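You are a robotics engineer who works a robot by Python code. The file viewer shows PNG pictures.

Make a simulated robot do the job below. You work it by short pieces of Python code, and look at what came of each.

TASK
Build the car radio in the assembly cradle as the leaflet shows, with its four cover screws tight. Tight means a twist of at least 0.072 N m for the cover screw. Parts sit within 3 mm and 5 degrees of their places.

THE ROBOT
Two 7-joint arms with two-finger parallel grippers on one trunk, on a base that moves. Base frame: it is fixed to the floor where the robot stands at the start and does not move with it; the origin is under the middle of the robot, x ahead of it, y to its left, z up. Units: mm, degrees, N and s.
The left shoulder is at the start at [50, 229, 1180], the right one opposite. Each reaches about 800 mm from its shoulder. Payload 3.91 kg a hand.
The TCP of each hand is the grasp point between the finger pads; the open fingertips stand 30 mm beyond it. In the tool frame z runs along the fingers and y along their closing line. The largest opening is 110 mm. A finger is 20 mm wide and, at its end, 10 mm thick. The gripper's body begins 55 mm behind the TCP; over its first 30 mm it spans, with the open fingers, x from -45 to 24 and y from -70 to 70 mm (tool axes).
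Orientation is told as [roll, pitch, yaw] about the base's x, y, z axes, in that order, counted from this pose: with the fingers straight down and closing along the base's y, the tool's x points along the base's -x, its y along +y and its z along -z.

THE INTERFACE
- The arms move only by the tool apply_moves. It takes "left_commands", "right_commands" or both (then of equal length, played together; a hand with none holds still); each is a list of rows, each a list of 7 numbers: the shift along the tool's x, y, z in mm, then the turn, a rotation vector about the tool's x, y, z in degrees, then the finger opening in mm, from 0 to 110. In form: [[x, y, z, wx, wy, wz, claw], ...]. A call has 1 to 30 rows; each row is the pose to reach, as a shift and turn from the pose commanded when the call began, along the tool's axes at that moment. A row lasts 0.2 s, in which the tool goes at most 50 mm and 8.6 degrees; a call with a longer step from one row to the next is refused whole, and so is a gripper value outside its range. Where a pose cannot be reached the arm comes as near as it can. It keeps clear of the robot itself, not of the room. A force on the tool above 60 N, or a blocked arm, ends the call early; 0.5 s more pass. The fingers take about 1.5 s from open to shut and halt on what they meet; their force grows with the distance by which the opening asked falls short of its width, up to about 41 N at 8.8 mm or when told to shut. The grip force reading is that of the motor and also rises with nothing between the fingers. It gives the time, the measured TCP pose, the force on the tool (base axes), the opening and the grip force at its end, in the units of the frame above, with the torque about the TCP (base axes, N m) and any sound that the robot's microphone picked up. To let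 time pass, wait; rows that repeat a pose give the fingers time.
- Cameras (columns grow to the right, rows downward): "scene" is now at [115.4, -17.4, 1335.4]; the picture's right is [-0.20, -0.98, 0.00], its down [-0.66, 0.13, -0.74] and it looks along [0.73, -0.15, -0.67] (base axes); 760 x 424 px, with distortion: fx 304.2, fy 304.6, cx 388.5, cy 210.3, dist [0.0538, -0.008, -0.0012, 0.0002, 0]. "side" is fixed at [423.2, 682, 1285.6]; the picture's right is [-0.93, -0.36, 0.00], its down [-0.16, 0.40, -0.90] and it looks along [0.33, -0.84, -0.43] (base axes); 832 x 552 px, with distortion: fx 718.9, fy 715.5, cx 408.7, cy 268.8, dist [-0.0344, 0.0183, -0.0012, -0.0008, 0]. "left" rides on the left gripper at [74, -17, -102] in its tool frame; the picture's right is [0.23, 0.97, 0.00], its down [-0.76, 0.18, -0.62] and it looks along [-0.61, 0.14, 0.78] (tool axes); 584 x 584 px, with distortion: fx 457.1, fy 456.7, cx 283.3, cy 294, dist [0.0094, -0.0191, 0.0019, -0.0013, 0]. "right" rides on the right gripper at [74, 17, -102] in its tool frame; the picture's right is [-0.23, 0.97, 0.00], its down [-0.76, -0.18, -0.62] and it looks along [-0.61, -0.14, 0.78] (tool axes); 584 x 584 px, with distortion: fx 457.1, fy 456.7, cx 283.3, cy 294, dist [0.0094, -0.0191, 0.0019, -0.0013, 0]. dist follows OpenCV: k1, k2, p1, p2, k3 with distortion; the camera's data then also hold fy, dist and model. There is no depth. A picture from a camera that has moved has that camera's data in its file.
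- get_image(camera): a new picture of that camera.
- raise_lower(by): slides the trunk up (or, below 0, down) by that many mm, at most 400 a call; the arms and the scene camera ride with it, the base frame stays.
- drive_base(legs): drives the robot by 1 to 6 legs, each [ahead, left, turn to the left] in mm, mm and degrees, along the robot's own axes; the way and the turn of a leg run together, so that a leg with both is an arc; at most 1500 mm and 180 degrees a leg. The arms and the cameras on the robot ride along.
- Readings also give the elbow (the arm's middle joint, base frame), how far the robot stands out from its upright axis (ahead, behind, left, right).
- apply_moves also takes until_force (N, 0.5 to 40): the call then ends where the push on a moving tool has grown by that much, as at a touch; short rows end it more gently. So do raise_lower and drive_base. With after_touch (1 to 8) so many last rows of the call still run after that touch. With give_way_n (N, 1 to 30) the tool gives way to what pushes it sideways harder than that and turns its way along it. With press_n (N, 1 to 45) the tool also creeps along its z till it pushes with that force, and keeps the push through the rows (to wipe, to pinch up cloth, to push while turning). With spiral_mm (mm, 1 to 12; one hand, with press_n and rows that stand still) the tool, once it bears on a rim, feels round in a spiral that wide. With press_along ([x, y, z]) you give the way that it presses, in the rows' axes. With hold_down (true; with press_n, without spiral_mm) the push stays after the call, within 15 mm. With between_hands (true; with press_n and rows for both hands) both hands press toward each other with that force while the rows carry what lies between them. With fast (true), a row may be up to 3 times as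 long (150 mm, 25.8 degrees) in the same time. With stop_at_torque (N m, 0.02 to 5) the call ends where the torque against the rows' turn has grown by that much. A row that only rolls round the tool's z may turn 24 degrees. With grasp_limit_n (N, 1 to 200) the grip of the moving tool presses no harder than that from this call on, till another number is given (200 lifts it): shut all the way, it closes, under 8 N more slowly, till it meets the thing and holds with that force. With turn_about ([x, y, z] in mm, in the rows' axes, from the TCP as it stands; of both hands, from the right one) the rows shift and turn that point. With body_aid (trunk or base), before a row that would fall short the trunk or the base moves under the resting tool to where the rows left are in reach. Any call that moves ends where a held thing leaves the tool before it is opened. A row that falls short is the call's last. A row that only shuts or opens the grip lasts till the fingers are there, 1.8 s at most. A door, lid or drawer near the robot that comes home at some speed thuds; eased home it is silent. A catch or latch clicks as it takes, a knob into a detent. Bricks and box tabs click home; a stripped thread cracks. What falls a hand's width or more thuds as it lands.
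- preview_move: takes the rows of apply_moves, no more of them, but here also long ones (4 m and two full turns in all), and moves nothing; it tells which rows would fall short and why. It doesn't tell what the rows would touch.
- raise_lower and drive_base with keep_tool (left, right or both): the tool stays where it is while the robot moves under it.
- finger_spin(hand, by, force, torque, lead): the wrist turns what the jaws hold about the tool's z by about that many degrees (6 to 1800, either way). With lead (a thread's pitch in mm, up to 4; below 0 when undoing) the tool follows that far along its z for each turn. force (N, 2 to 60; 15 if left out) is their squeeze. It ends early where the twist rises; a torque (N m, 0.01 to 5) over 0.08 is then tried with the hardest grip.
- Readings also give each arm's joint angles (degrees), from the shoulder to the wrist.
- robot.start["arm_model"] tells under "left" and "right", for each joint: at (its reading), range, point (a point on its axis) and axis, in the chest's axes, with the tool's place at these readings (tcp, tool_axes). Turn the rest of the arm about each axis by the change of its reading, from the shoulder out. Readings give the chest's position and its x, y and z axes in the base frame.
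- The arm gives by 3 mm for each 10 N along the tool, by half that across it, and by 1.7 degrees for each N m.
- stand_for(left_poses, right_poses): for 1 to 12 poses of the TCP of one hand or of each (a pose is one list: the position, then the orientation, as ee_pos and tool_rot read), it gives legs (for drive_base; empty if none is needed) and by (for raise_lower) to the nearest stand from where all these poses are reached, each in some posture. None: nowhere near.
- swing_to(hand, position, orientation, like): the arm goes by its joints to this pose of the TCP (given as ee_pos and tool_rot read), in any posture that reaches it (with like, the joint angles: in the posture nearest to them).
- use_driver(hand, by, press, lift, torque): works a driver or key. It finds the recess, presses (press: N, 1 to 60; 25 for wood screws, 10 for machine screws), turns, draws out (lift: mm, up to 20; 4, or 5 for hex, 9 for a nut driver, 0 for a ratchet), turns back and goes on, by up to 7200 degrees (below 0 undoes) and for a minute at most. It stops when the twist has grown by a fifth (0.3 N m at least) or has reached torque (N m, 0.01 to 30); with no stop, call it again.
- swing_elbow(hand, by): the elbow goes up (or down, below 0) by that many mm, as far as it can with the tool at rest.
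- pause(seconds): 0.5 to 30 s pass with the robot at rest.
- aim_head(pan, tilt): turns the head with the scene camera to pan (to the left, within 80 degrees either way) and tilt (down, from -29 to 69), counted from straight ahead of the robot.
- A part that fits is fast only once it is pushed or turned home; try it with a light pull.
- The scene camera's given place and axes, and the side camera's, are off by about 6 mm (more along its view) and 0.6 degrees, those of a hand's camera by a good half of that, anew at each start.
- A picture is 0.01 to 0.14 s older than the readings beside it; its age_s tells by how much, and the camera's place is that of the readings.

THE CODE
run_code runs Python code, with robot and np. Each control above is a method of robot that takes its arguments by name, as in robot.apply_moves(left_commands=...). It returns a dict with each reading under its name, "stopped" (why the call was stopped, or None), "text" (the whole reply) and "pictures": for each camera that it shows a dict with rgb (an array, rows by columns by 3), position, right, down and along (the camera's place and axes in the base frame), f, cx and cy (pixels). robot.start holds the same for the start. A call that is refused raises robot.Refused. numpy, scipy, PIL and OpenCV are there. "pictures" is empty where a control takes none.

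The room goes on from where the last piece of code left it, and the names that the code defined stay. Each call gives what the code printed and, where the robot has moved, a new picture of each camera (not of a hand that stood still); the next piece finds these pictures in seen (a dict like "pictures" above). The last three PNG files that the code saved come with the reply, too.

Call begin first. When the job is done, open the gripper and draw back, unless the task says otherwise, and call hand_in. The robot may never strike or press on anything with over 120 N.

Request:
begin()

```text
The code runs in /workdir/runs/start0.
clock: 0.0
left_ee_pos: [528.1, 115.6, 1085.9]
left_tool_rot: [0.0, 0.0, 0.0]
left_ft_force: [0.0, 0.6, -0.8]
left_wrist_torque: [0.0, -0.03, 0.0]
left_width: 109.9
left_gripper_force: 0.1
left_joint angles: [107.9, 24.6, -100.6, 77.7, -73.5, 90.7, -128.2]
left_elbow: [325.1, 339.4, 1265.6]
right_ee_pos: [301.7, -287.0, 1110.4]
right_tool_rot: [0.0, 0.0, -0.1]
right_ft_force: [0.1, 0.6, -0.6]
right_wrist_torque: [0.0, 0.01, 0.0]
right_width: 110.0
right_gripper_force: 0.0
right_joint angles: [-11.8, 115.0, 30.1, 132.0, -60.7, 85.5, -129.9]
right_elbow: [96.7, -507.7, 1313.9]
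trunk travel left (down, up): [-400.0, 103.0]
robot x, y, heading: [1.2, 0.2, -0.0]
stands out: [576.0, 295.0, 408.0, 578.0]
chest position: [1.0, 0.3, 1179.7]
chest axes: [[1.0, 0.0, 0.0], [0.0, 1.0, 0.0], [0.0, 0.0, 1.0]]
head pan, tilt: [-11.5, 42.2]
at 0 s; pictures: scene, right, left, side
```

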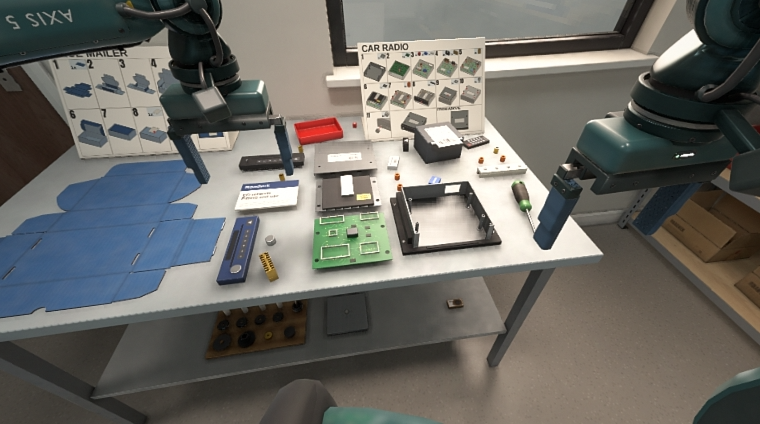

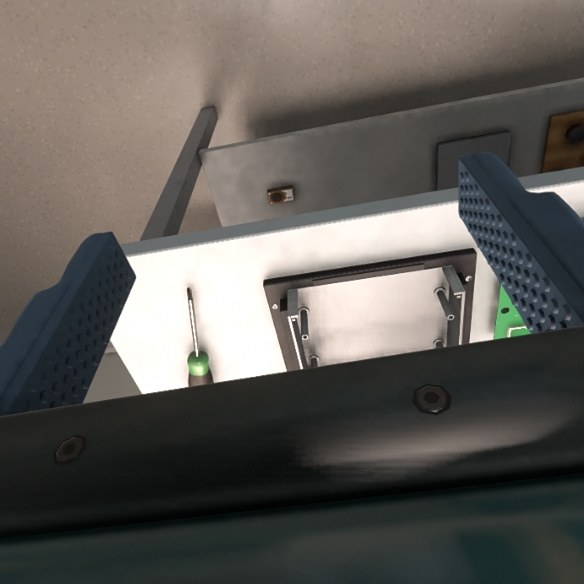

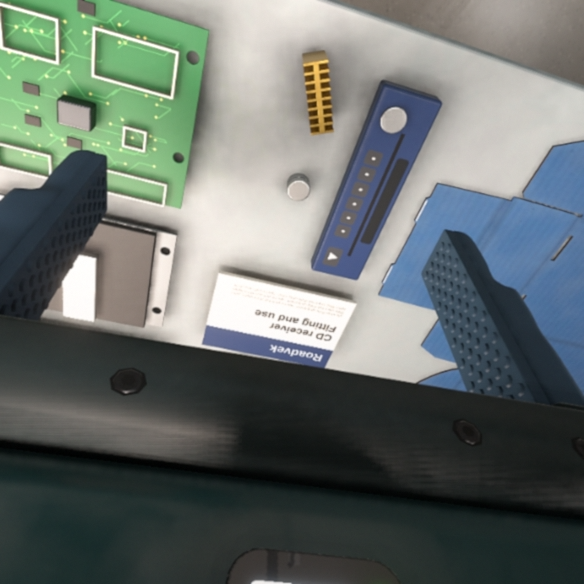

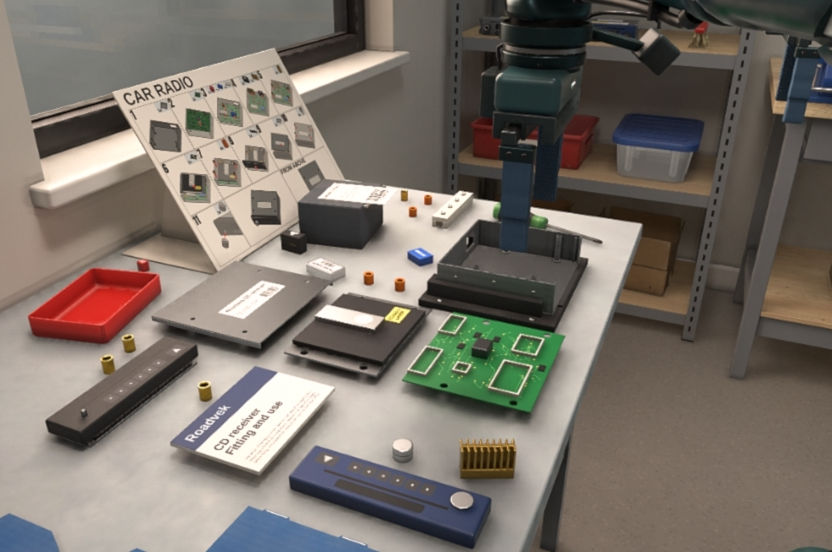

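```python
import numpy as np, cv2, json
from PIL import Image
print(robot.start.keys())
for k,v in robot.start.items():
    if k not in('pictures','text'): print(k, v)
for k,p in robot.start['pictures'].items():
    print(k,{a:(b if a!='rgb' else b.shape) for a,b in p.items()})
print([m for m in dir(robot) if not m.startswith('_')])
import os; print(os.getcwd(), os.listdir('.'))
def crop(p,box,s,name):
    im=p['rgb'] if isinstance(p,dict) else p
    x0,y0,x1,y1=box
    c=cv2.resize(np.ascontiguousarray(im[y0:y1,x0:x1]),None,fx=s,fy=s,interpolation=cv2.INTER_CUBIC)
    Image.fromarray(c).save(name)
crop(robot.start['pictures']['scene'],(340,25,560,170),5,'a.png')
crop(robot.start['pictures']['side'],(100,40,400,290),4,'b.png')
```

```text
dict_keys(['stopped', 'text', 'clock', 'left_ee_pos', 'left_tool_rot', 'left_ft_force', 'left_wrist_torque', 'left_width', 'left_gripper_force', 'left_joint angles', 'left_elbow', 'right_ee_pos', 'right_tool_rot', 'right_ft_force', 'right_wrist_torque', 'right_width', 'right_gripper_force', 'right_joint angles', 'right_elbow', 'trunk travel left (down, up)', 'robot x, y, heading', 'stands out', 'chest position', 'chest axes', 'head pan, tilt', 'pictures', 'arm_model'])
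stopped None
clock 0.0
left_ee_pos [528.1, 115.6, 1085.9]
left_tool_rot [0.0, 0.0, 0.0]
left_ft_force [0.0, 0.6, -0.8]
left_wrist_torque [0.0, -0.03, 0.0]
left_width 109.9
left_gripper_force 0.1
left_joint angles [107.9, 24.6, -100.6, 77.7, -73.5, 90.7, -128.2]
left_elbow [325.1, 339.4, 1265.6]
right_ee_pos [301.7, -287.0, 1110.4]
right_tool_rot [0.0, 0.0, -0.1]
right_ft_force [0.1, 0.6, -0.6]
right_wrist_torque [0.0, 0.01, 0.0]
right_width 110.0
right_gripper_force 0.0
right_joint angles [-11.8, 115.0, 30.1, 132.0, -60.7, 85.5, -129.9]
right_elbow [96.7, -507.7, 1313.9]
trunk travel left (down, up) [-400.0, 103.0]
robot x, y, heading [1.2, 0.2, -0.0]
stands out [576.0, 295.0, 408.0, 578.0]
chest position [1.0, 0.3, 1179.7]
chest axes [[1.0, 0.0, 0.0], [0.0, 1.0, 0.0], [0.0, 0.0, 1.0]]
head pan, tilt [-11.5, 42.2]
arm_model {'left': {'at': [107.92, 24.6, -100.56, 77.75, -73.53, 90.69, -128.22], 'range': [[-66.0, 170.0], [-23.0, 147.0], [-147.0, 147.0], [2.0, 144.0], [-164.0, 164.0], [-115.0, 115.0], [-172.0, 172.0]], 'point': [[50.0, 164.6, 0.0], [50.0, 229.0, 0.0], [130.5, 267.7, 26.0], [327.1, 340.2, 85.8], [401.6, 276.7, 92.6], [527.9, 116.6, 95.0], [527.9, 116.6, 40.0]], 'axis': [[0.0, -1.0, 0.0], [-0.3077, 0.0, 0.9515], [-0.8651, -0.4163, -0.2798], [0.2299, 0.1666, -0.9588], [-0.6192, 0.7851, -0.012], [0.7852, 0.6193, 0.0002], [-0.0002, -0.0001, 1.0]], 'slides': [False, False, False, False, False, False, False], 'tcp': [527.9, 116.6, -95.0], 'tool_axes': [[-1.0, -0.0007, -0.0002], [-0.0007, 1.0, 0.0001], [0.0002, 0.0001, -1.0]]}, 'right': {'at': [-11.76, 115.04, 30.09, 132.0, -60.74, 85.49, -129.91], 'range': [[-66.0, 170.0], [-23.0, 147.0], [-147.0, 147.0], [2.0, 144.0], [-164.0, 164.0], [-115.0, 115.0], [-172.0, 172.0]], 'point': [[50.0, -164.6, 0.0], [50.0, -229.0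, 0.0], [58.0, -313.3, 38.5], [95.5, -505.6, 133.8], [170.9, -442.9, 136.1], [301.6, -287.1, 120.2], [301.6, -287.0, 65.2]], 'axis': [[0.0, -1.0, 0.0], [-0.979, 0.0, 0.2038], [0.0862, -0.906, 0.4143], [-0.3311, 0.3662, 0.8697], [0.6406, 0.7639, -0.0778], [-0.7663, 0.6425, -0.0002], [0.0008, 0.0006, -1.0]], 'slides': [False, False, False, False, False, False, False], 'tcp': [301.7, -287.0, -69.8], 'tool_axes': [[-1.0, 0.0013, -0.0008], [0.0013, 1.0, 0.0006], [0.0008, 0.0006, -1.0]]}}
scene {'position': array([ 115.4,  -17.4, 1335.4]), 'right': array([-0.1988, -0.98  ,  0.    ]), 'down': array([-0.6586,  0.1336, -0.7405]), 'along': array([ 0.7257, -0.1472, -0.672 ]), 'f': 304.2, 'cx': 388.5, 'cy': 210.3, 'fy': 304.6, 'dist': array([ 0.0538, -0.008 , -0.0012,  0.0002,  0.    ]), 'model': 'radial', 'age_s': 0.023, 'rgb': (424, 760, 3)}
right {'position': array([ 227.3, -270.8, 1211.6]), 'right': array([0.227 , 0.9739, 0.0013]), 'down': array([ 0.7609, -0.1781,  0.624 ]), 'along': array([ 0.6079, -0.1406, -0.7815]), 'f': 457.1, 'cx': 283.3, 'cy': 294.0, 'fy': 456.7, 'dist': array([ 0.0094, -0.0191,  0.0019, -0.0013,  0.    ]), 'model': 'radial', 'age_s': 0.035, 'rgb': (584, 584, 3)}
left {'position': array([ 454.2,   99.1, 1186.2]), 'right': array([-2.280e-01,  9.737e-01,  7.000e-04]), 'down': array([0.7605, 0.1777, 0.6246]), 'along': array([ 0.6079,  0.143 , -0.7809]), 'f': 457.1, 'cx': 283.3, 'cy': 294.0, 'fy': 456.7, 'dist': array([ 0.0094, -0.0191,  0.0019, -0.0013,  0.    ]), 'model': 'radial', 'age_s': 0.024, 'rgb': (584, 584, 3)}
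side {'position': array([ 423.2,  682. , 1285.6]), 'right': array([-0.9318, -0.3629,  0.    ]), 'down': array([-0.1574,  0.4043, -0.901 ]), 'along': array([ 0.327 , -0.8396, -0.4339]), 'f': 718.9, 'cx': 408.7, 'cy': 268.8, 'fy': 715.5, 'dist': array([-0.0344,  0.0183, -0.0012, -0.0008,  0.    ]), 'model': 'radial', 'age_s': 0.05, 'rgb': (552, 832, 3)}
['Refused', 'start']
/workdir/runs/start0 ['now.json', '.link', '.new', '.mark', '.shown', 'printed.txt', 'pics']
at 0 s; pictures: a.png, b.png
```

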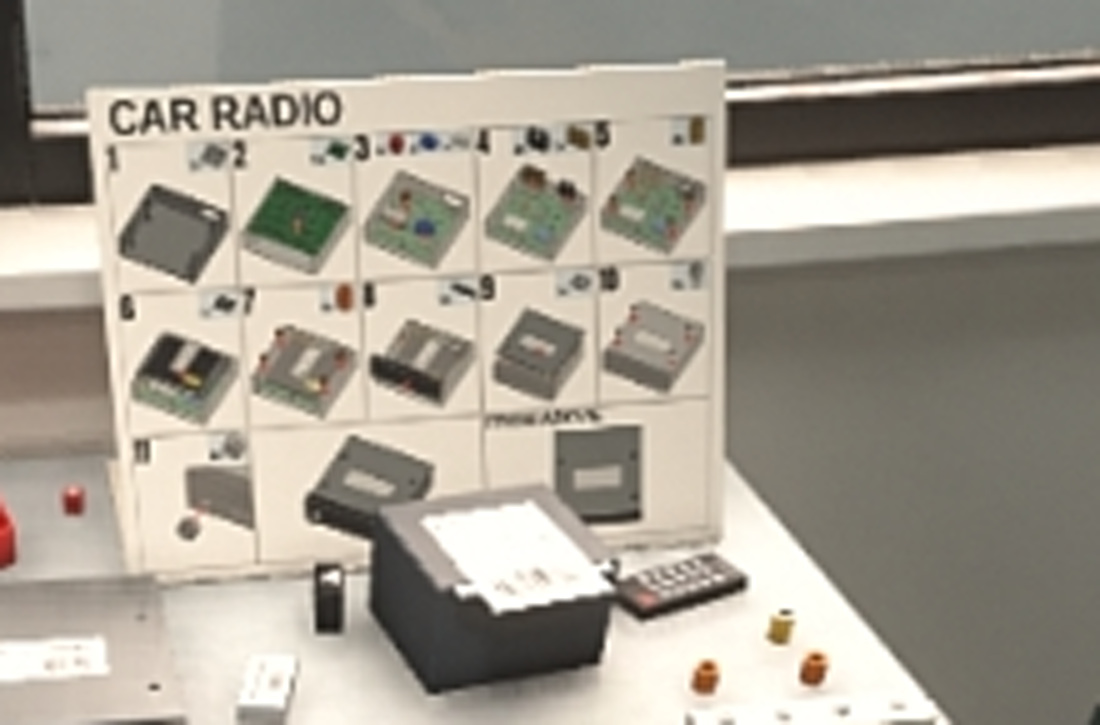

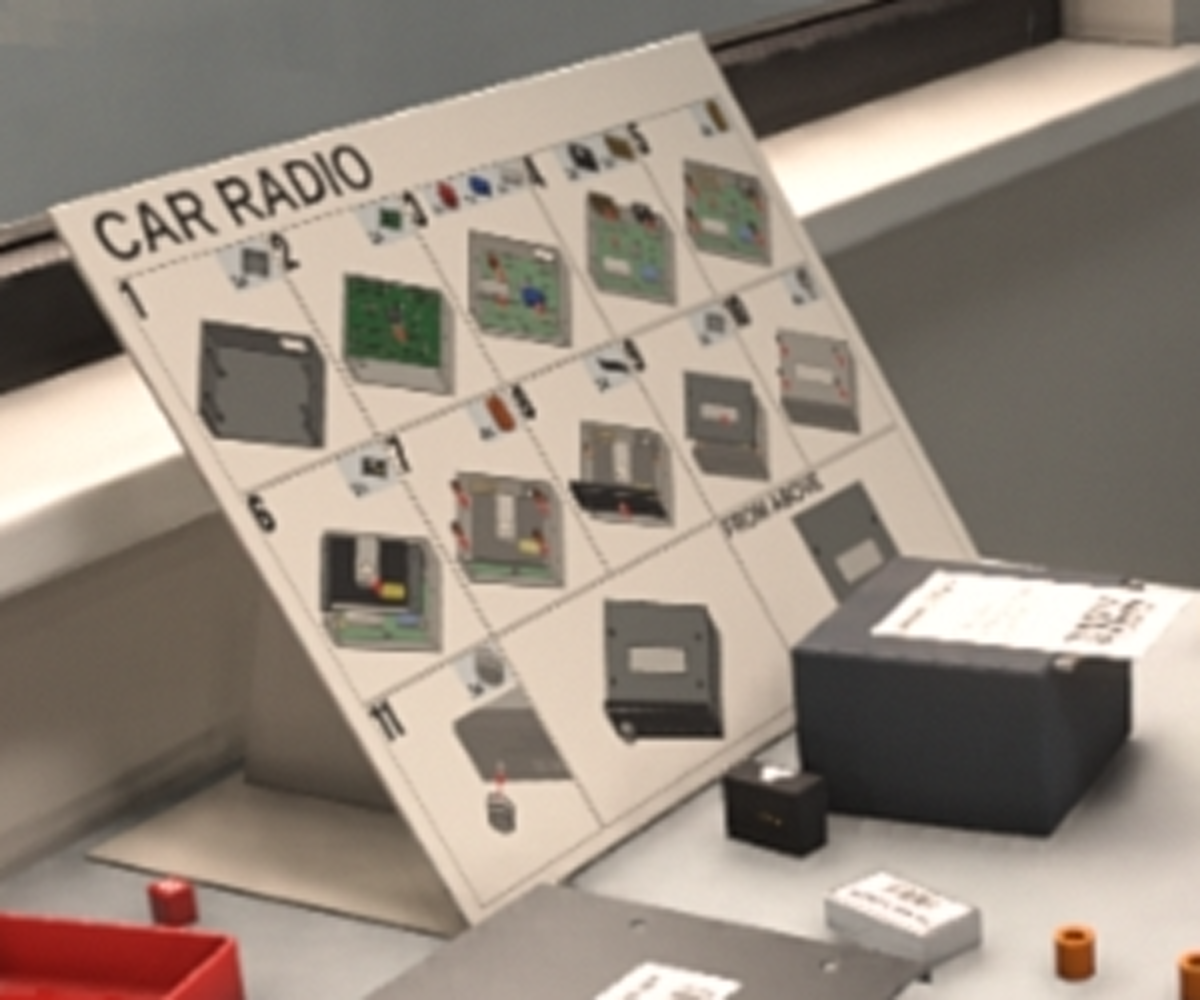

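```python
lib = r'''
import numpy as np, cv2, json, time, pickle
from PIL import Image
from scipy.spatial.transform import Rotation as Rot
from scipy.optimize import least_squares
np.set_printoptions(precision=2, suppress=True, linewidth=150)
R0=np.diag([-1.,1,-1])
def rpy2R(r): return Rot.from_euler('xyz',r,degrees=True).as_matrix()@R0
def R2rpy(R): return Rot.from_matrix(R@R0.T).as_euler('xyz',degrees=True)
def K(p): return np.array([[p['f'],0,p['cx']],[0,p.get('fy',p['f']),p['cy']],[0,0,1.]])
def camR(p):
    M=np.array([p['right'],p['down'],p['along']],float).T
    U,S,Vt=np.linalg.svd(M); return U@Vt
def ray(p,uv):
    n=cv2.undistortPoints(np.array(uv,float).reshape(-1,1,2),K(p),np.array(p['dist'],float)).reshape(-1,2)
    d=np.c_[n,np.ones(len(n))]@camR(p).T
    d/=np.linalg.norm(d,axis=1)[:,None]
    return d[0] if np.ndim(uv)==1 else d
def onz(p,uv,z):
    d=ray(p,uv); o=np.array(p['position'],float)
    t=(z-o[2])/d[...,2]
    return o+d*np.asarray(t)[...,None]
def proj(p,X):
    X=np.array(X,float); Xc=(X.reshape(-1,3)-np.array(p['position']))@camR(p)
    x=Xc[:,0]/Xc[:,2]; y=Xc[:,1]/Xc[:,2]; k1,k2,p1,p2,k3=p['dist']; r2=x*x+y*y
    rad=1+k1*r2+k2*r2*r2+k3*r2**3
    u=p['f']*(x*rad+2*p1*x*y+p2*(r2+2*x*x))+p['cx']; v=p['fy']*(y*rad+p1*(r2+2*y*y)+2*p2*x*y)+p['cy']
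    o=np.c_[u,v]
    return o[0] if X.ndim==1 else o.reshape(X.shape[:-1]+(2,))
def tri(obs):
    A=np.zeros((3,3));b=np.zeros(3)
    for p,uv in obs:
        d=ray(p,uv);M=np.eye(3)-np.outer(d,d);A+=M;b+=M@np.array(p['position'])
    X=np.linalg.solve(A,b)
    return X,[round(float(np.linalg.norm(proj(p,X)-np.array(uv))),1) for p,uv in obs]
def crop(p,box,s,name=None,grid=0,rot180=False):
    im=p['rgb'] if isinstance(p,dict) else p
    x0,y0,x1,y1=[int(v) for v in box]
    M=np.array([[s,0,-(x0-0.5)*s-0.5],[0,s,-(y0-0.5)*s-0.5]],float)
    c=cv2.warpAffine(np.ascontiguousarray(im),M,(int((x1-x0)*s),int((y1-y0)*s)),flags=cv2.INTER_CUBIC)
    if rot180: c=np.ascontiguousarray(c[::-1,::-1])
    if grid:
        for x in range((x0//grid+1)*grid,x1,grid):
            X=int((x-x0+0.5)*s); cv2.line(c,(X,0),(X,8),(255,255,0),1); cv2.putText(c,str(x),(X-12,20),0,0.4,(255,255,0),1)
            for y in range((y0//grid+1)*grid,y1,grid):
                cv2.circle(c,(X,int((y-y0+0.5)*s)),1,(255,0,255),-1)
        for y in range((y0//grid+1)*grid,y1,grid):
            Y=int((y-y0+0.5)*s); cv2.line(c,(0,Y),(8,Y),(255,255,0),1); cv2.putText(c,str(y),(10,Y+4),0,0.4,(255,255,0),1)
    if name: Image.fromarray(c).save(name)
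    return c
def save(im,name): Image.fromarray(np.ascontiguousarray(im)).save(name)
'''
open('lib1.py','w').write(lib); exec(lib)
S=robot.start['pictures']
pairs={'leaf TL':((357.5,42.5),(112,92)),'leaf TR':((485,37),(274,48)),'leaf BL':((366,142),(217,272)),
'knob':((270,238),(402,443)),'red':((354,124),(143,262)),'table corner':((602,256),(642,222)),'or1':((397,175),(368,274)),'or2':((400,185),(400,281)),'pcb corner':((313,268),(530,412)),'pcb c2':((392,259),(564,335))}
for k,(a,b) in pairs.items(): print(k,*tri([(S['scene'],a),(S['side'],b)]))
```

```text
leaf TL [1204.39 -137.21 1067.51] [0.0, 0.0]
leaf TR [1188.42 -564.55 1067.31] [1.0, 1.5]
leaf BL [1051.28 -128.14  804.15] [0.8, 1.7]
knob [636.28 153.5  817.15] [0.1, 0.2]
red [1167.72 -101.23  814.35] [0.3, 0.8]
table corner [ 460.44 -569.73  802.79] [3.6, 4.5]
or1 [ 825.42 -186.91  814.97] [0.6, 1.3]
or2 [ 773.81 -183.81  815.7 ] [0.1, 0.2]
pcb corner [528.28  59.17 819.1 ] [0.4, 0.7]
pcb c2 [ 520.92 -107.57  820.08] [0.9, 1.6]
at 0 s; pictures: none, as the robot has not moved
```

```python
lib = r'''
def ortho(p,xr,yr,z,s,name=None,grid=50):
    # picture: up = +x, left = +y
    xs=xr[1]-(np.arange(int((xr[1]-xr[0])*s))+0.5)/s; ys=yr[1]-(np.arange(int((yr[1]-yr[0])*s))+0.5)/s
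    X,Y=np.meshgrid(xs,ys,indexing='ij')
    P=np.stack([X,Y,np.full_like(X,z)],-1)
    uv=proj(p,P).astype(np.float32)
    Xc=(P-np.array(p['position']))@camR(p)
    bad=(Xc[...,2]<=0)|(np.hypot(Xc[...,0],Xc[...,1])>1.7*Xc[...,2])
    uv[bad]=-100
    c=cv2.remap(np.ascontiguousarray(p['rgb']),uv[...,0],uv[...,1],cv2.INTER_CUBIC)
    if grid:
        gx=np.arange(np.ceil(xr[0]/grid)*grid,xr[1],grid); gy=np.arange(np.ceil(yr[0]/grid)*grid,yr[1],grid)
        for x in gx:
            r=int((xr[1]-x)*s); cv2.putText(c,'%d'%x,(2,r+4),0,0.4,(255,255,0),1)
            for y in gy:
                cv2.drawMarker(c,(int((yr[1]-y)*s),r),(255,0,255),cv2.MARKER_CROSS,5,1)
        for y in gy: cv2.putText(c,'%d'%y,(int((yr[1]-y)*s)-14,12),0,0.4,(255,255,0),1)
    if name: save(c,name)
    return c
'''
open('lib2.py','w').write(lib); exec(lib)
ortho(S['scene'],(350,1300),(-700,500),802,1.0,'a.png')
ortho(S['side'],(350,1300),(-700,500),802,1.0,'b.png');
print(robot.stand_for(right_poses=[[980,-345,1050,0,-40,0]]))
```

```text
{'stopped': None, 'text': 'legs: [[225.0, -75.0, 0.0], [0.0, 0.0, 30.0]]\nby: 0.0', 'legs': [[225.0, -75.0, 0.0], [0.0, 0.0, 30.0]], 'by': 0.0, 'pictures': {}}
at 0 s; pictures: scene, side, a.png, b.png
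```

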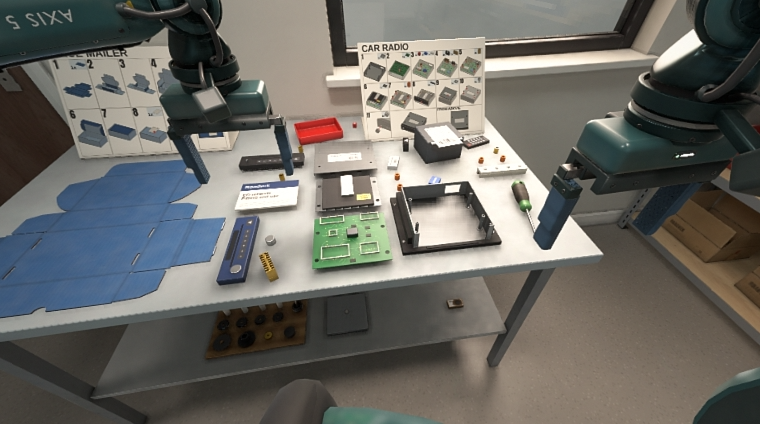

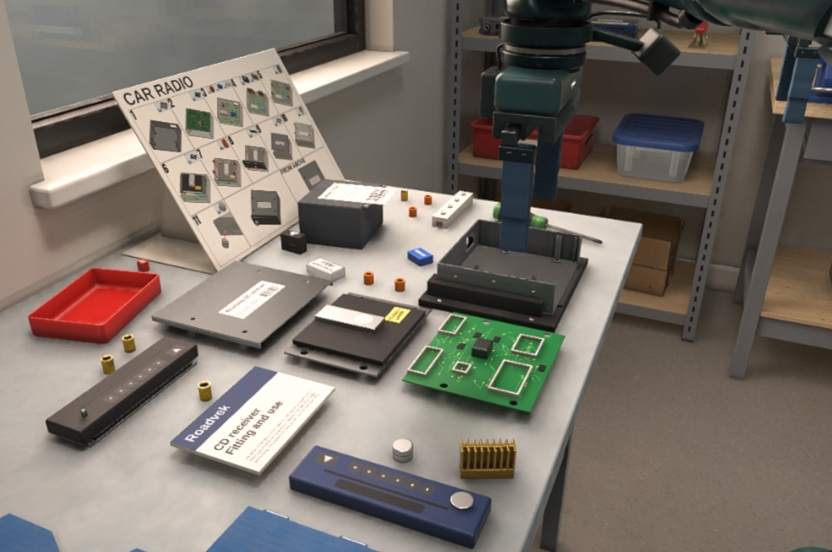

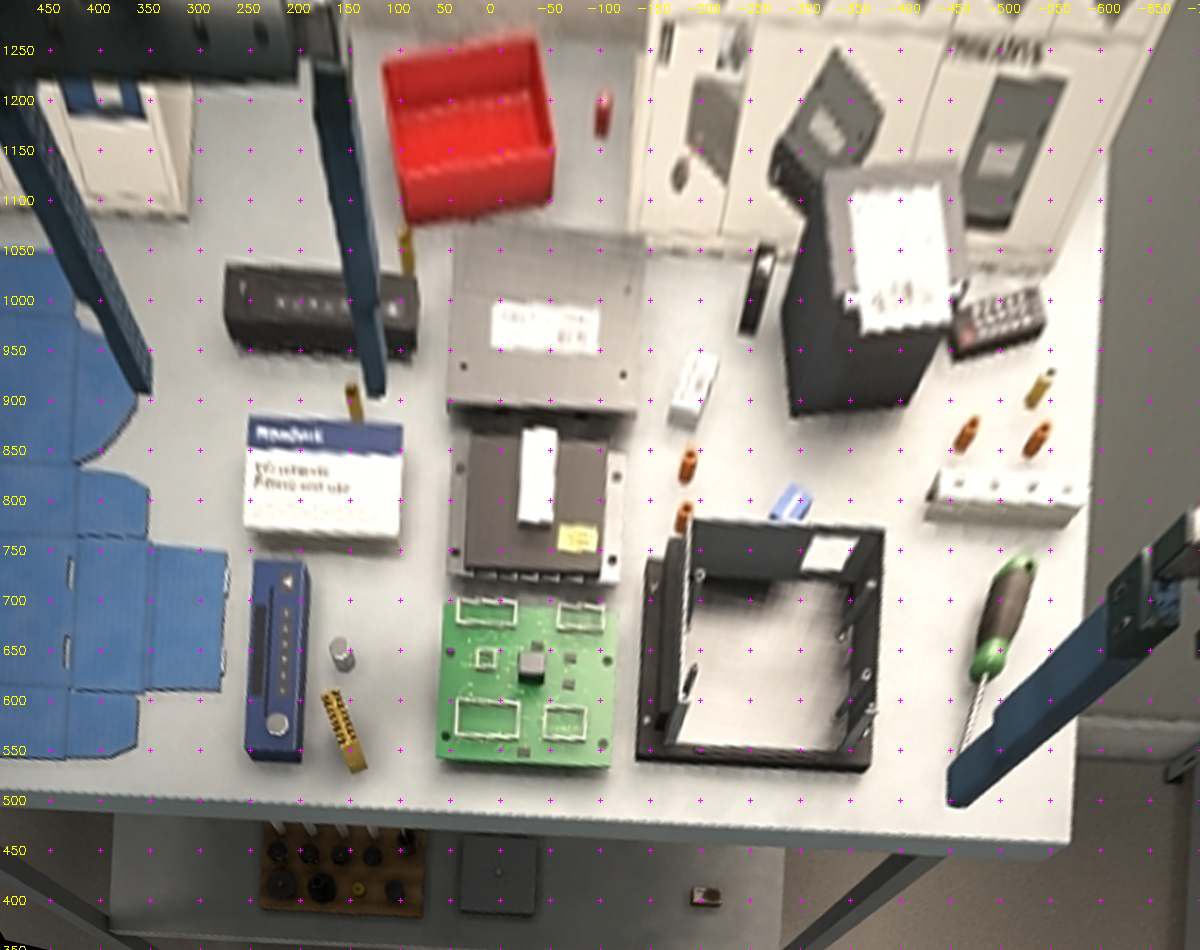

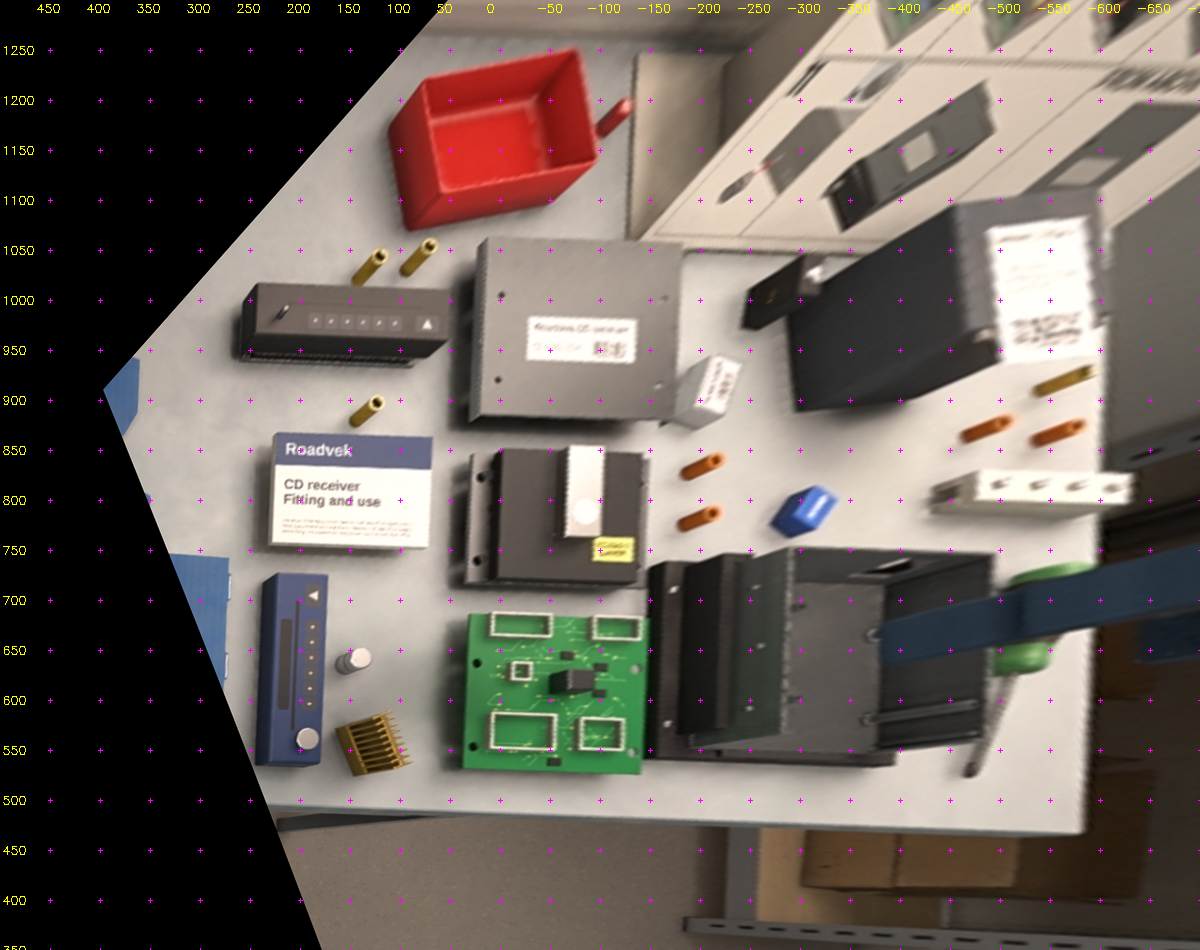

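```python
for pose in ([1167,-101,815,0,0,0],[1167,-101,815,0,-30,0],[1167,-101,815,0,-45,0],[1167,-101,815,0,-60,0],[1030,100,820,0,0,0],[980,-40,830,0,0,0],[640,-270,830,0,0,0]):
    print(pose, robot.stand_for(right_poses=[pose])['text'].replace('\n',' '),'|',robot.stand_for(left_poses=[pose])['text'].replace('\n',' '))
r=robot.aim_head(pan=0,tilt=69)
print(r['text'])
```

```text
[1167, -101, 815, 0, 0, 0] legs: None by: None | legs: None by: None
[1167, -101, 815, 0, -30, 0] legs: None by: None | legs: None by: None
[1167, -101, 815, 0, -45, 0] legs: [[225.0, -150.0, 0.0], [0.0, 0.0, 90.0]] by: -200.0 | legs: [[225.0, -75.0, 0.0], [0.0, 0.0, -90.0]] by: -200.0
[1167, -101, 815, 0, -60, 0] legs: [[225.0, 0.0, 0.0], [0.0, 0.0, 60.0]] by: -200.0 | legs: [[225.0, -150.0, 0.0], [0.0, 0.0, -60.0]] by: -200.0
[1030, 100, 820, 0, 0, 0] legs: [[225.0, 75.0, 0.0], [0.0, 0.0, 90.0]] by: -200.0 | legs: [[225.0, 150.0, 0.0], [0.0, 0.0, -90.0]] by: -100.0
[980, -40, 830, 0, 0, 0] legs: [[225.0, 0.0, 0.0], [0.0, 0.0, 60.0]] by: -100.0 | legs: [[225.0, -75.0, 0.0], [0.0, 0.0, -60.0]] by: -100.0
[640, -270, 830, 0, 0, 0] legs: [[150.0, 0.0, 0.0]] by: 0.0 | legs: [[225.0, -225.0, 0.0]] by: 0.0
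clock: 1.3
left_ee_pos: [528.1, 115.6, 1086.0]
left_tool_rot: [0.0, 0.0, 0.0]
left_ft_force: [0.0, -0.3, 0.2]
left_wrist_torque: [0.01, 0.0, -0.01]
left_width: 109.9
left_gripper_force: 0.0
left_joint angles: [107.9, 24.6, -100.6, 77.7, -73.5, 90.7, -128.2]
left_elbow: [325.1, 339.4, 1265.6]
right_ee_pos: [301.7, -287.0, 1110.4]
right_tool_rot: [0.0, 0.0, -0.1]
right_ft_force: [0.2, -0.1, 0.6]
right_wrist_torque: [0.02, -0.02, -0.01]
right_width: 110.0
right_gripper_force: 0.1
right_joint angles: [-11.8, 115.0, 30.1, 132.0, -60.7, 85.5, -129.9]
right_elbow: [96.7, -507.7, 1313.9]
trunk travel left (down, up): [-400.0, 103.0]
robot x, y, heading: [1.2, 0.2, -0.0]
stands out: [576.0, 295.0, 408.0, 578.0]
chest position: [1.0, 0.3, 1179.7]
chest axes: [[1.0, 0.0, 0.0], [0.0, 1.0, 0.0], [0.0, 0.0, 1.0]]
head pan, tilt: [-0.1, 68.8]
at 1 s; pictures: scene, side
```

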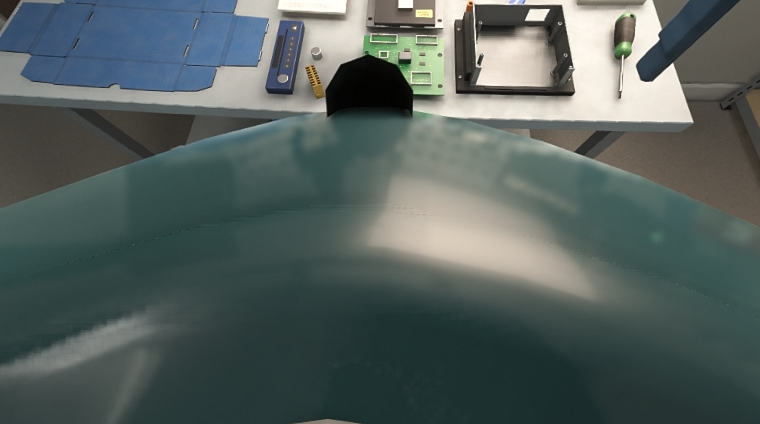

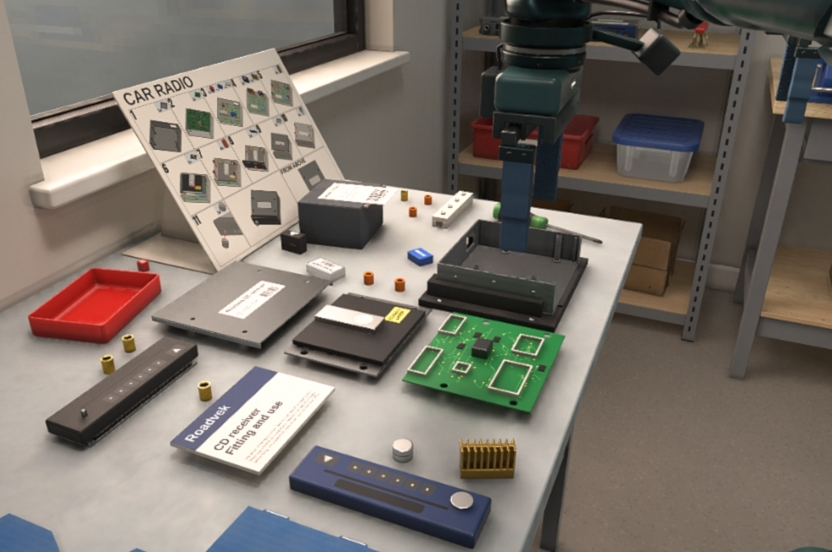

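```python
lib = r'''
ST={}
PICS={}
def upd(r):
    for k,v in r.items():
        if k not in('pictures',): ST[k]=v
    return r
def pose(h): return np.array(ST[h+'_ee_pos'],float), rpy2R(ST[h+'_tool_rot'])
def show(h=None):
    for a in ([h] if h else ['left','right']):
        print(a,'pos',ST[a+'_ee_pos'],'rot',ST[a+'_tool_rot'],'F',ST[a+'_ft_force'],'T',ST[a+'_wrist_torque'],'w',ST[a+'_width'],'gf',ST[a+'_gripper_force'],'q',ST[a+'_joint angles'])
    if not h: print('base',ST['robot x, y, heading'],'chest',ST['chest position'],'out',ST['stands out'],'clock',ST['clock'])
def extra(r):
    # lines of the reply that are not plain readings
    keys=('clock','left_','right_','trunk travel','robot x','stands out','chest ','head pan')
    L=[l for l in r['text'].split('\n') if not l.startswith(keys)]
    if L: print('  >>',' | '.join(L))
GRIP={'left':110.,'right':110.}
def rows_to(h,p,R,w=None,step=45,astep=8,nmin=1,p0=None,R0_=None):
    P0,Q0=pose(h)
    if p0 is not None: P0=p0
    if R0_ is not None: Q0=R0_
    if p is None: p=P0
    if R is None: R=Q0
    R=np.array(R,float)
    if R.shape==(3,): R=rpy2R(R)
    d=Q0.T@(np.array(p,float)-P0); rv=Rot.from_matrix(Q0.T@R).as_rotvec(degrees=True)
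    n=int(max(nmin,np.ceil(np.linalg.norm(d)/step),np.ceil(np.linalg.norm(rv)/astep)))
    if w is None: w=GRIP[h]
    return [[*map(float,d*(i+1)/n),*map(float,rv*(i+1)/n),float(w)] for i in range(n)]
def am(h,rows,**kw):
    GRIP[h]=rows[-1][6]
    r=robot.apply_moves(**{h+'_commands':rows},**kw); upd(r); extra(r); return r
def prev(h,p,R):
    rows=rows_to(h,p,R,step=45,astep=8)
    if len(rows)>30: rows=rows_to(h,p,R,step=140,astep=20)
    return robot.preview_move(**{h+'_commands':rows})['text']
def go(h,p=None,R=None,w=None,step=45,astep=8,nmin=1,hold=0,**kw):
    if R is None: R=pose(h)[1]
    if p is None: p=pose(h)[0]
    for it in range(6):
        rows=rows_to(h,p,R,w,step,astep,nmin)
        last=len(rows)+hold<=30
        rows=rows+[rows[-1]]*hold if last else rows[:28]
        r=am(h,rows,**kw)
        if r['stopped'] or last: break
    return r
def rel(h,d,**kw):
    P,Q=pose(h); d=np.array(d,float); w=kw.pop('w',GRIP[h]); step=kw.pop('step',45); hold=kw.pop('hold',0)
    n=int(max(1,np.ceil(np.linalg.norm(d)/step))); dl=Q.T@d
    rows=[[*map(float,dl*(i+1)/n),0,0,0,float(w)] for i in range(n)]
    return am(h,rows+[rows[-1]]*hold,**kw)
def grip(h,w,**kw): return am(h,[[0,0,0,0,0,0,float(w)]],**kw)
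def pic(c,name=None):
    r=robot.get_image(camera=c); p=r['pictures'][c]
    if c in('left','right'):
        p['tcp']=pose(c)[0]; p['R']=pose(c)[1]; p['hand']=c; p['w']=ST[c+'_width']
    if name:
        PICS[name]=p; pickle.dump(p,open('pic_%s.pkl'%name,'wb'))
    return p
def pause(s=0.5):
    r=robot.pause(seconds=s); upd(r); extra(r); return r
def drive(legs,**kw):
    r=robot.drive_base(legs=legs,**kw); upd(r); extra(r); return r
def trunk(by,**kw):
    r=robot.raise_lower(by=by,**kw); upd(r); extra(r); return r
def head(pan,tilt):
    r=robot.aim_head(pan=pan,tilt=tilt); upd(r); extra(r); return r
def swing(h,p,R,like=None):
    R=np.array(R,float)
    if R.shape==(3,3): R=R2rpy(R)
    kw={} if like is None else {'like':[float(x) for x in like]}
    r=robot.swing_to(hand=h,position=[float(x) for x in p],orientation=[float(x) for x in R],**kw); upd(r); extra(r); return r
AM=robot.start['arm_model']
def fk(h,q,chest=None,heading=None):
    m=AM[h]; R=np.eye(3); t=np.zeros(3); pts=[]
    for i in range(7):
        a=np.array(m['axis'][i]); a=a/np.linalg.norm(a); c=np.array(m['point'][i])
        pts.append(R@c+t)
        Ri=Rot.from_rotvec(a*np.radians(q[i]-m['at'][i])).as_matrix()
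        t=t+R@(c-Ri@c); R=R@Ri
    p=R@np.array(m['tcp'])+t; Rt=R@np.array(m['tool_axes']).T
    if chest is None: chest=ST['chest position']
    if heading is None: heading=ST['robot x, y, heading'][2]
    C=Rot.from_euler('z',heading,degrees=True).as_matrix()
    return C@p+chest, C@Rt, np.array(pts)@C.T+chest
def ik(h,p,R,q0=None,chest=None,heading=None,marg=4):
    R=np.array(R,float)
    if R.shape==(3,): R=rpy2R(R)
    rg=np.array(AM[h]['range']); lo=rg[:,0]+marg; hi=rg[:,1]-marg
    q0=np.clip(np.array(ST[h+'_joint angles'] if q0 is None else q0,float),lo+.1,hi-.1)
    def f(q):
        P,Q,_=fk(h,q,chest,heading)
        return np.r_[P-p,3*Rot.from_matrix(Q.T@R).as_rotvec(degrees=True),0.01*(q-q0)]
    s=least_squares(f,q0,bounds=(lo,hi),max_nfev=60)
    return s.x,np.linalg.norm(s.fun[:6])
'''
open('lib3.py','w').write(lib); exec(lib)
upd(r)
for h in ('left','right'): print(fk(h,ST[h+'_joint angles'])[:2])
head(0,35)
drive([[170,-130,0]])
show()
```

```text
(array([ 528.98,  117.15, 1084.4 ]), array([[-1., -0., -0.],
       [-0.,  1.,  0.],
       [ 0.,  0., -1.]]))
(array([ 302.54, -286.61, 1109.72]), array([[-1.,  0., -0.],
       [ 0.,  1.,  0.],
       [ 0.,  0., -1.]]))
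left pos [701.5, -12.6, 1084.8] rot [0.0, 0.0, 0.1] F [0.4, -1.0, -1.3] T [0.0, -0.02, -0.02] w 109.9 gf 0.2 q [107.9, 24.6, -100.6, 77.8, -73.5, 90.7, -128.2]
right pos [476.2, -415.2, 1110.7] rot [0.1, 0.0, 0.0] F [1.1, 0.0, 0.1] T [0.04, -0.02, -0.01] w 110.0 gf 0.0 q [-11.8, 115.0, 30.1, 132.0, -60.7, 85.5, -129.9]
base [175.4, -132.0, 0.3] chest [174.0, -128.4, 1180.0] out [576.0, 295.0, 408.0, 578.0] clock 4.8
at 5 s; pictures: scene, right, left, side
```

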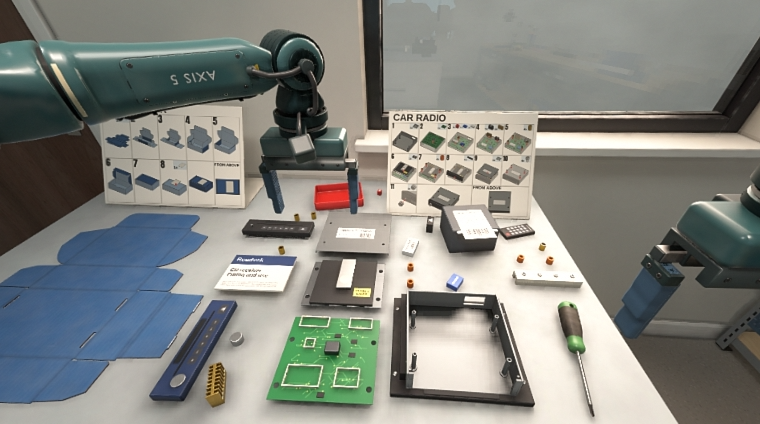

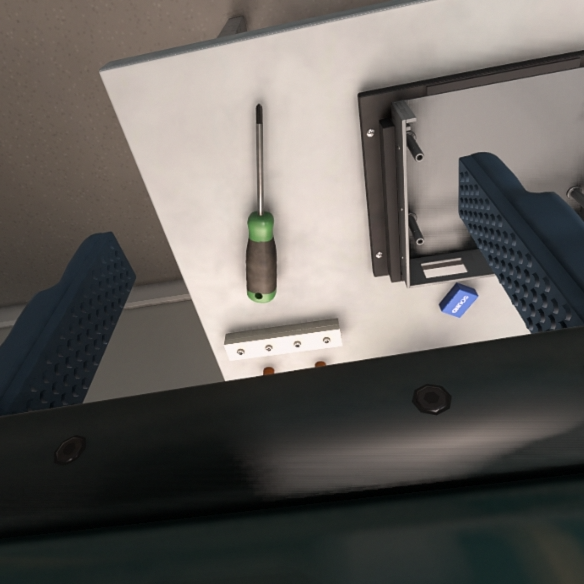

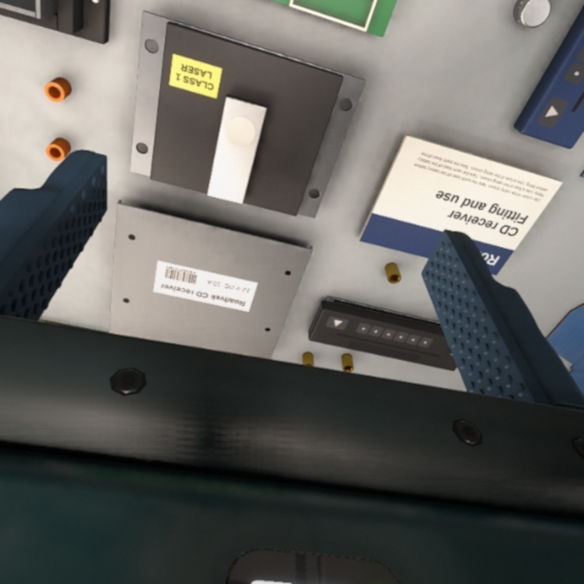

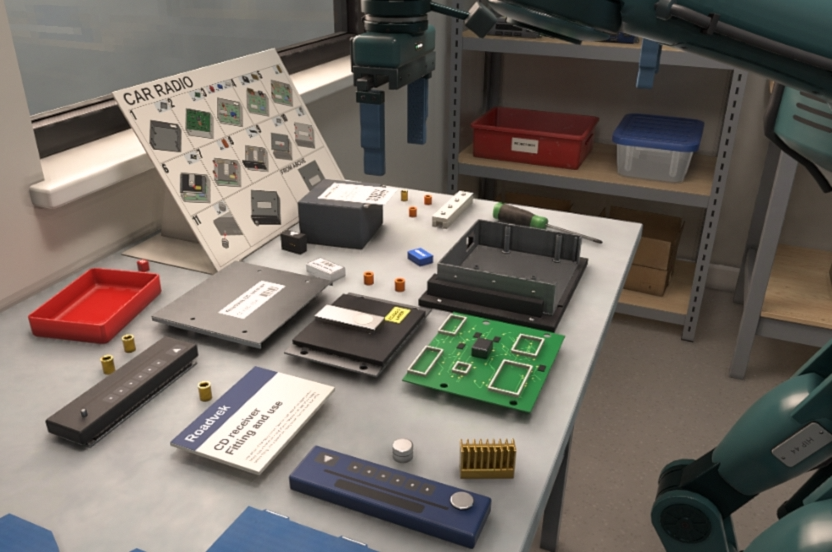

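```python
p=seen['side']
for uv in [(653,520),(690,460),(790,380),(765,120)]:
    d=ray(p,uv);o=p['position']
    print(uv,[ (o+d*(y-o[1])/d[1]).round() for y in (-50,-130,-200)])
def Rzx(z,x):
    z=np.array(z,float);z/=np.linalg.norm(z);x=np.array(x,float);x=x-z*(x@z);x/=np.linalg.norm(x)
    return np.array([x,np.cross(z,x),z]).T
Rl=Rzx([1,0,-0.09],[0,0,1]);print(R2rpy(Rl))
for P in ([960,-345,1010],[980,-345,1010]):
    print(ik('right',np.array(P),Rl,q0=[60,30,0,40,0,0,50]))
    print(robot.stand_for(right_poses=[[*P,*map(float,R2rpy(Rl))]])['text'])
```

```text
(653, 520) [array([380., -50., 614.]), array([ 375., -130.,  540.]), array([ 371., -200.,  476.])]
(690, 460) [array([353., -50., 719.]), array([ 346., -130.,  657.]), array([ 339., -200.,  602.])]
(790, 380) [array([274., -50., 851.]), array([ 258., -130.,  804.]), array([ 244., -200.,  762.])]
(765, 120) [array([ 353.,  -50., 1123.]), array([ 345., -130., 1106.]), array([ 338., -200., 1090.])]
[  0.    84.86 180.  ]
(array([ 56.25, -19.  ,  43.44,  51.53,  21.  , -19.25, 113.89]), np.float64(0.007606197567503526))
legs: [[0.0, 0.0, 15.0]]
by: -100.0
(array([ 61.37, -15.73,  46.81,  40.57,  27.41, -14.71, 104.98]), np.float64(0.006270191238543111))
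legs: [[0.0, 0.0, 30.0]]
by: 0.0
at 5 s; pictures: scene, side
```

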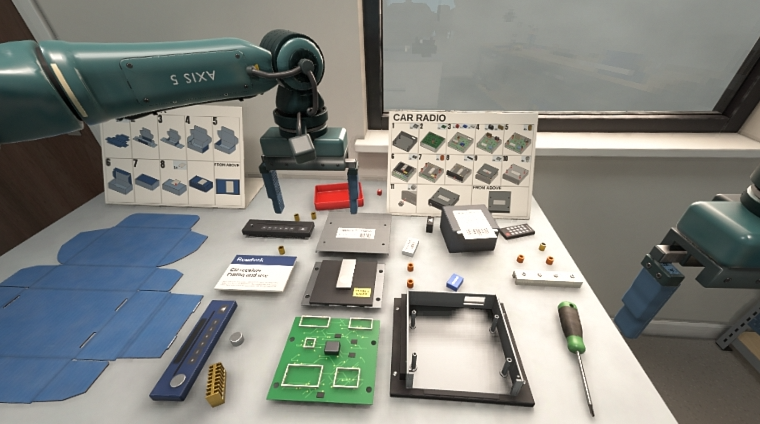

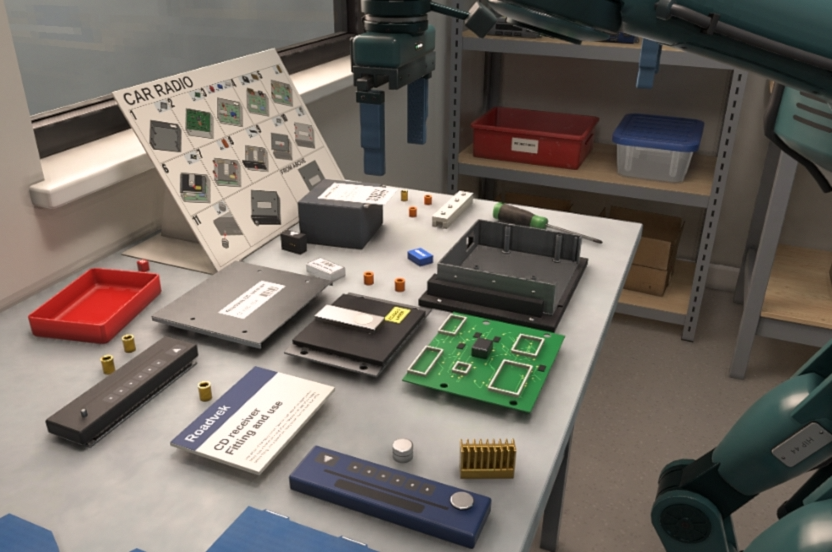

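```python
drive([[20,0,0],[0,0,25]])
show()
q,e=ik('right',np.array([900,-345,1080]),Rl,q0=[60,30,0,40,0,0,50]);print(q,e)
swing('right',[900,-345,1080],Rl,like=q)
show('right')
head(-25,35)
```

```text
left pos [623.2, 199.2, 1086.0] rot [0.0, 0.0, 25.1] F [-0.6, 0.3, 0.1] T [0.04, 0.0, 0.0] w 109.9 gf 0.0 q [107.9, 24.6, -100.5, 77.8, -73.5, 90.7, -128.2]
right pos [588.2, -262.1, 1109.5] rot [0.1, 0.0, 24.8] F [0.1, 0.3, -0.4] T [0.03, 0.01, 0.01] w 110.0 gf 0.1 q [-11.8, 115.1, 30.1, 132.0, -60.7, 85.5, -129.9]
base [189.8, -128.3, 25.0] chest [193.6, -130.4, 1180.6] out [576.0, 295.0, 408.0, 578.0] clock 7.0
[ 45.71 -16.37  56.86 109.37  10.21 -54.36 127.07] 0.02205279361594066
Traceback (most recent call last):
  File "code7", line 5, in <module>
    swing('right',[900,-345,1080],Rl,like=q)
    ~~~~~^^^^^^^^^^^^^^^^^^^^^^^^^^^^^^^^^^^
Refused: it found no way there; nothing moved
at 7 s; pictures: scene, right, left, side
```

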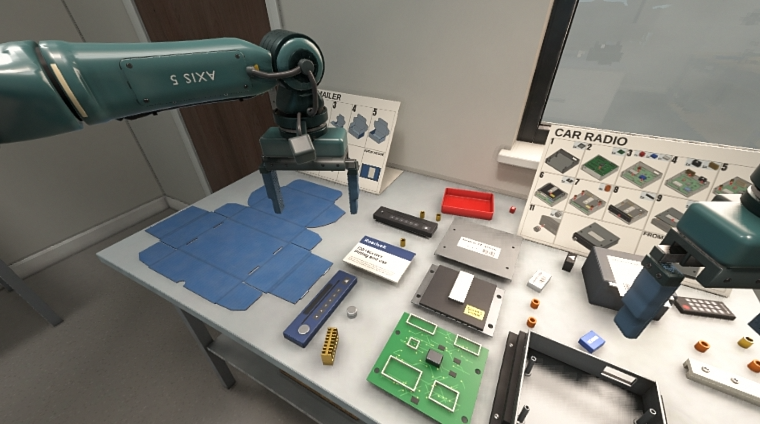

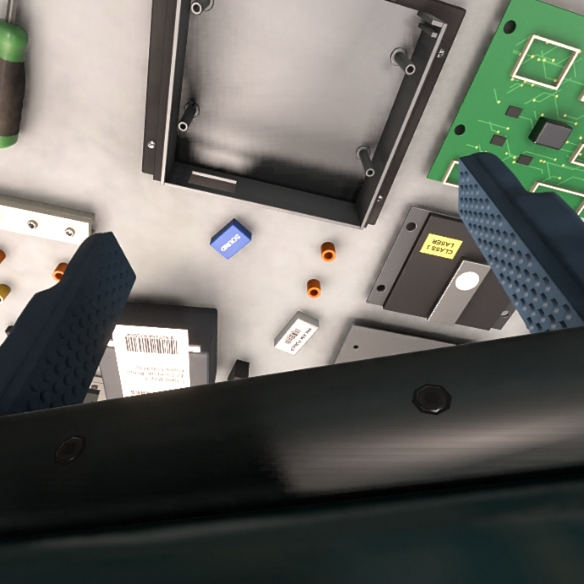

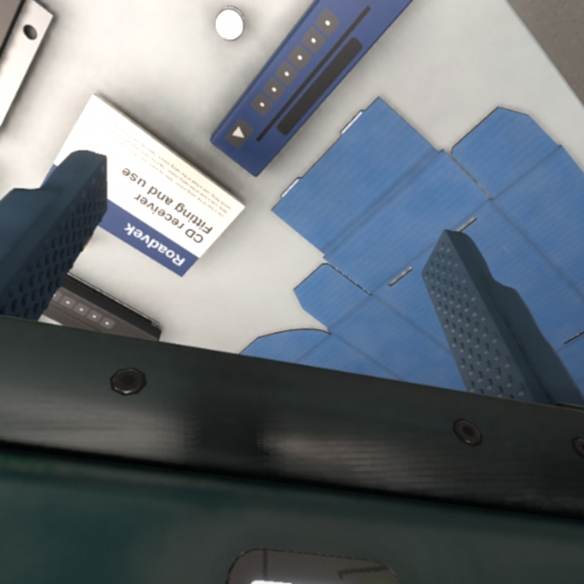

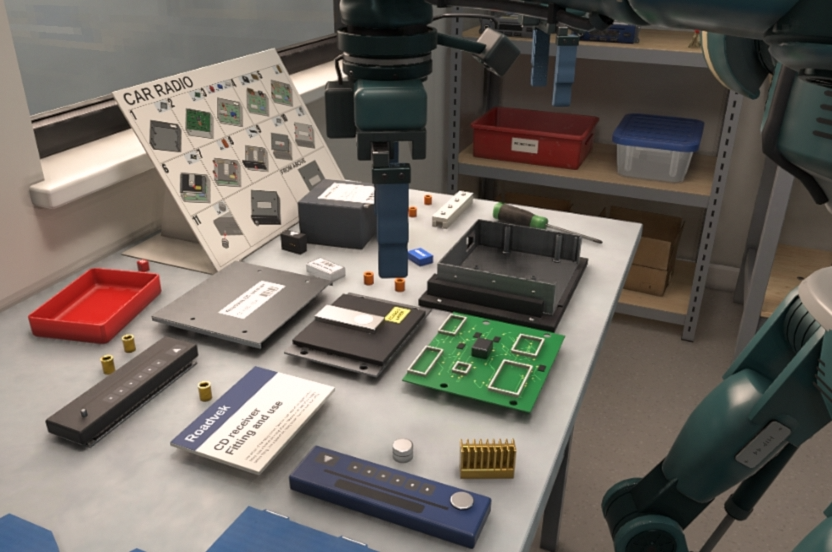

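```python
def pgo(h,p,R,**kw):
    t=prev(h,p if p is not None else pose(h)[0],R if R is not None else pose(h)[1])
    if 'short' in t and 'no row' not in t.lower():
        print('PREVIEW:',t); 
        raise RuntimeError('preview')
    return go(h,p,R,**kw)
print(prev('right',[700,-345,1110],[0,0,-75]))
```

```text
every row is in reach
at 7 s; pictures: scene, side
```

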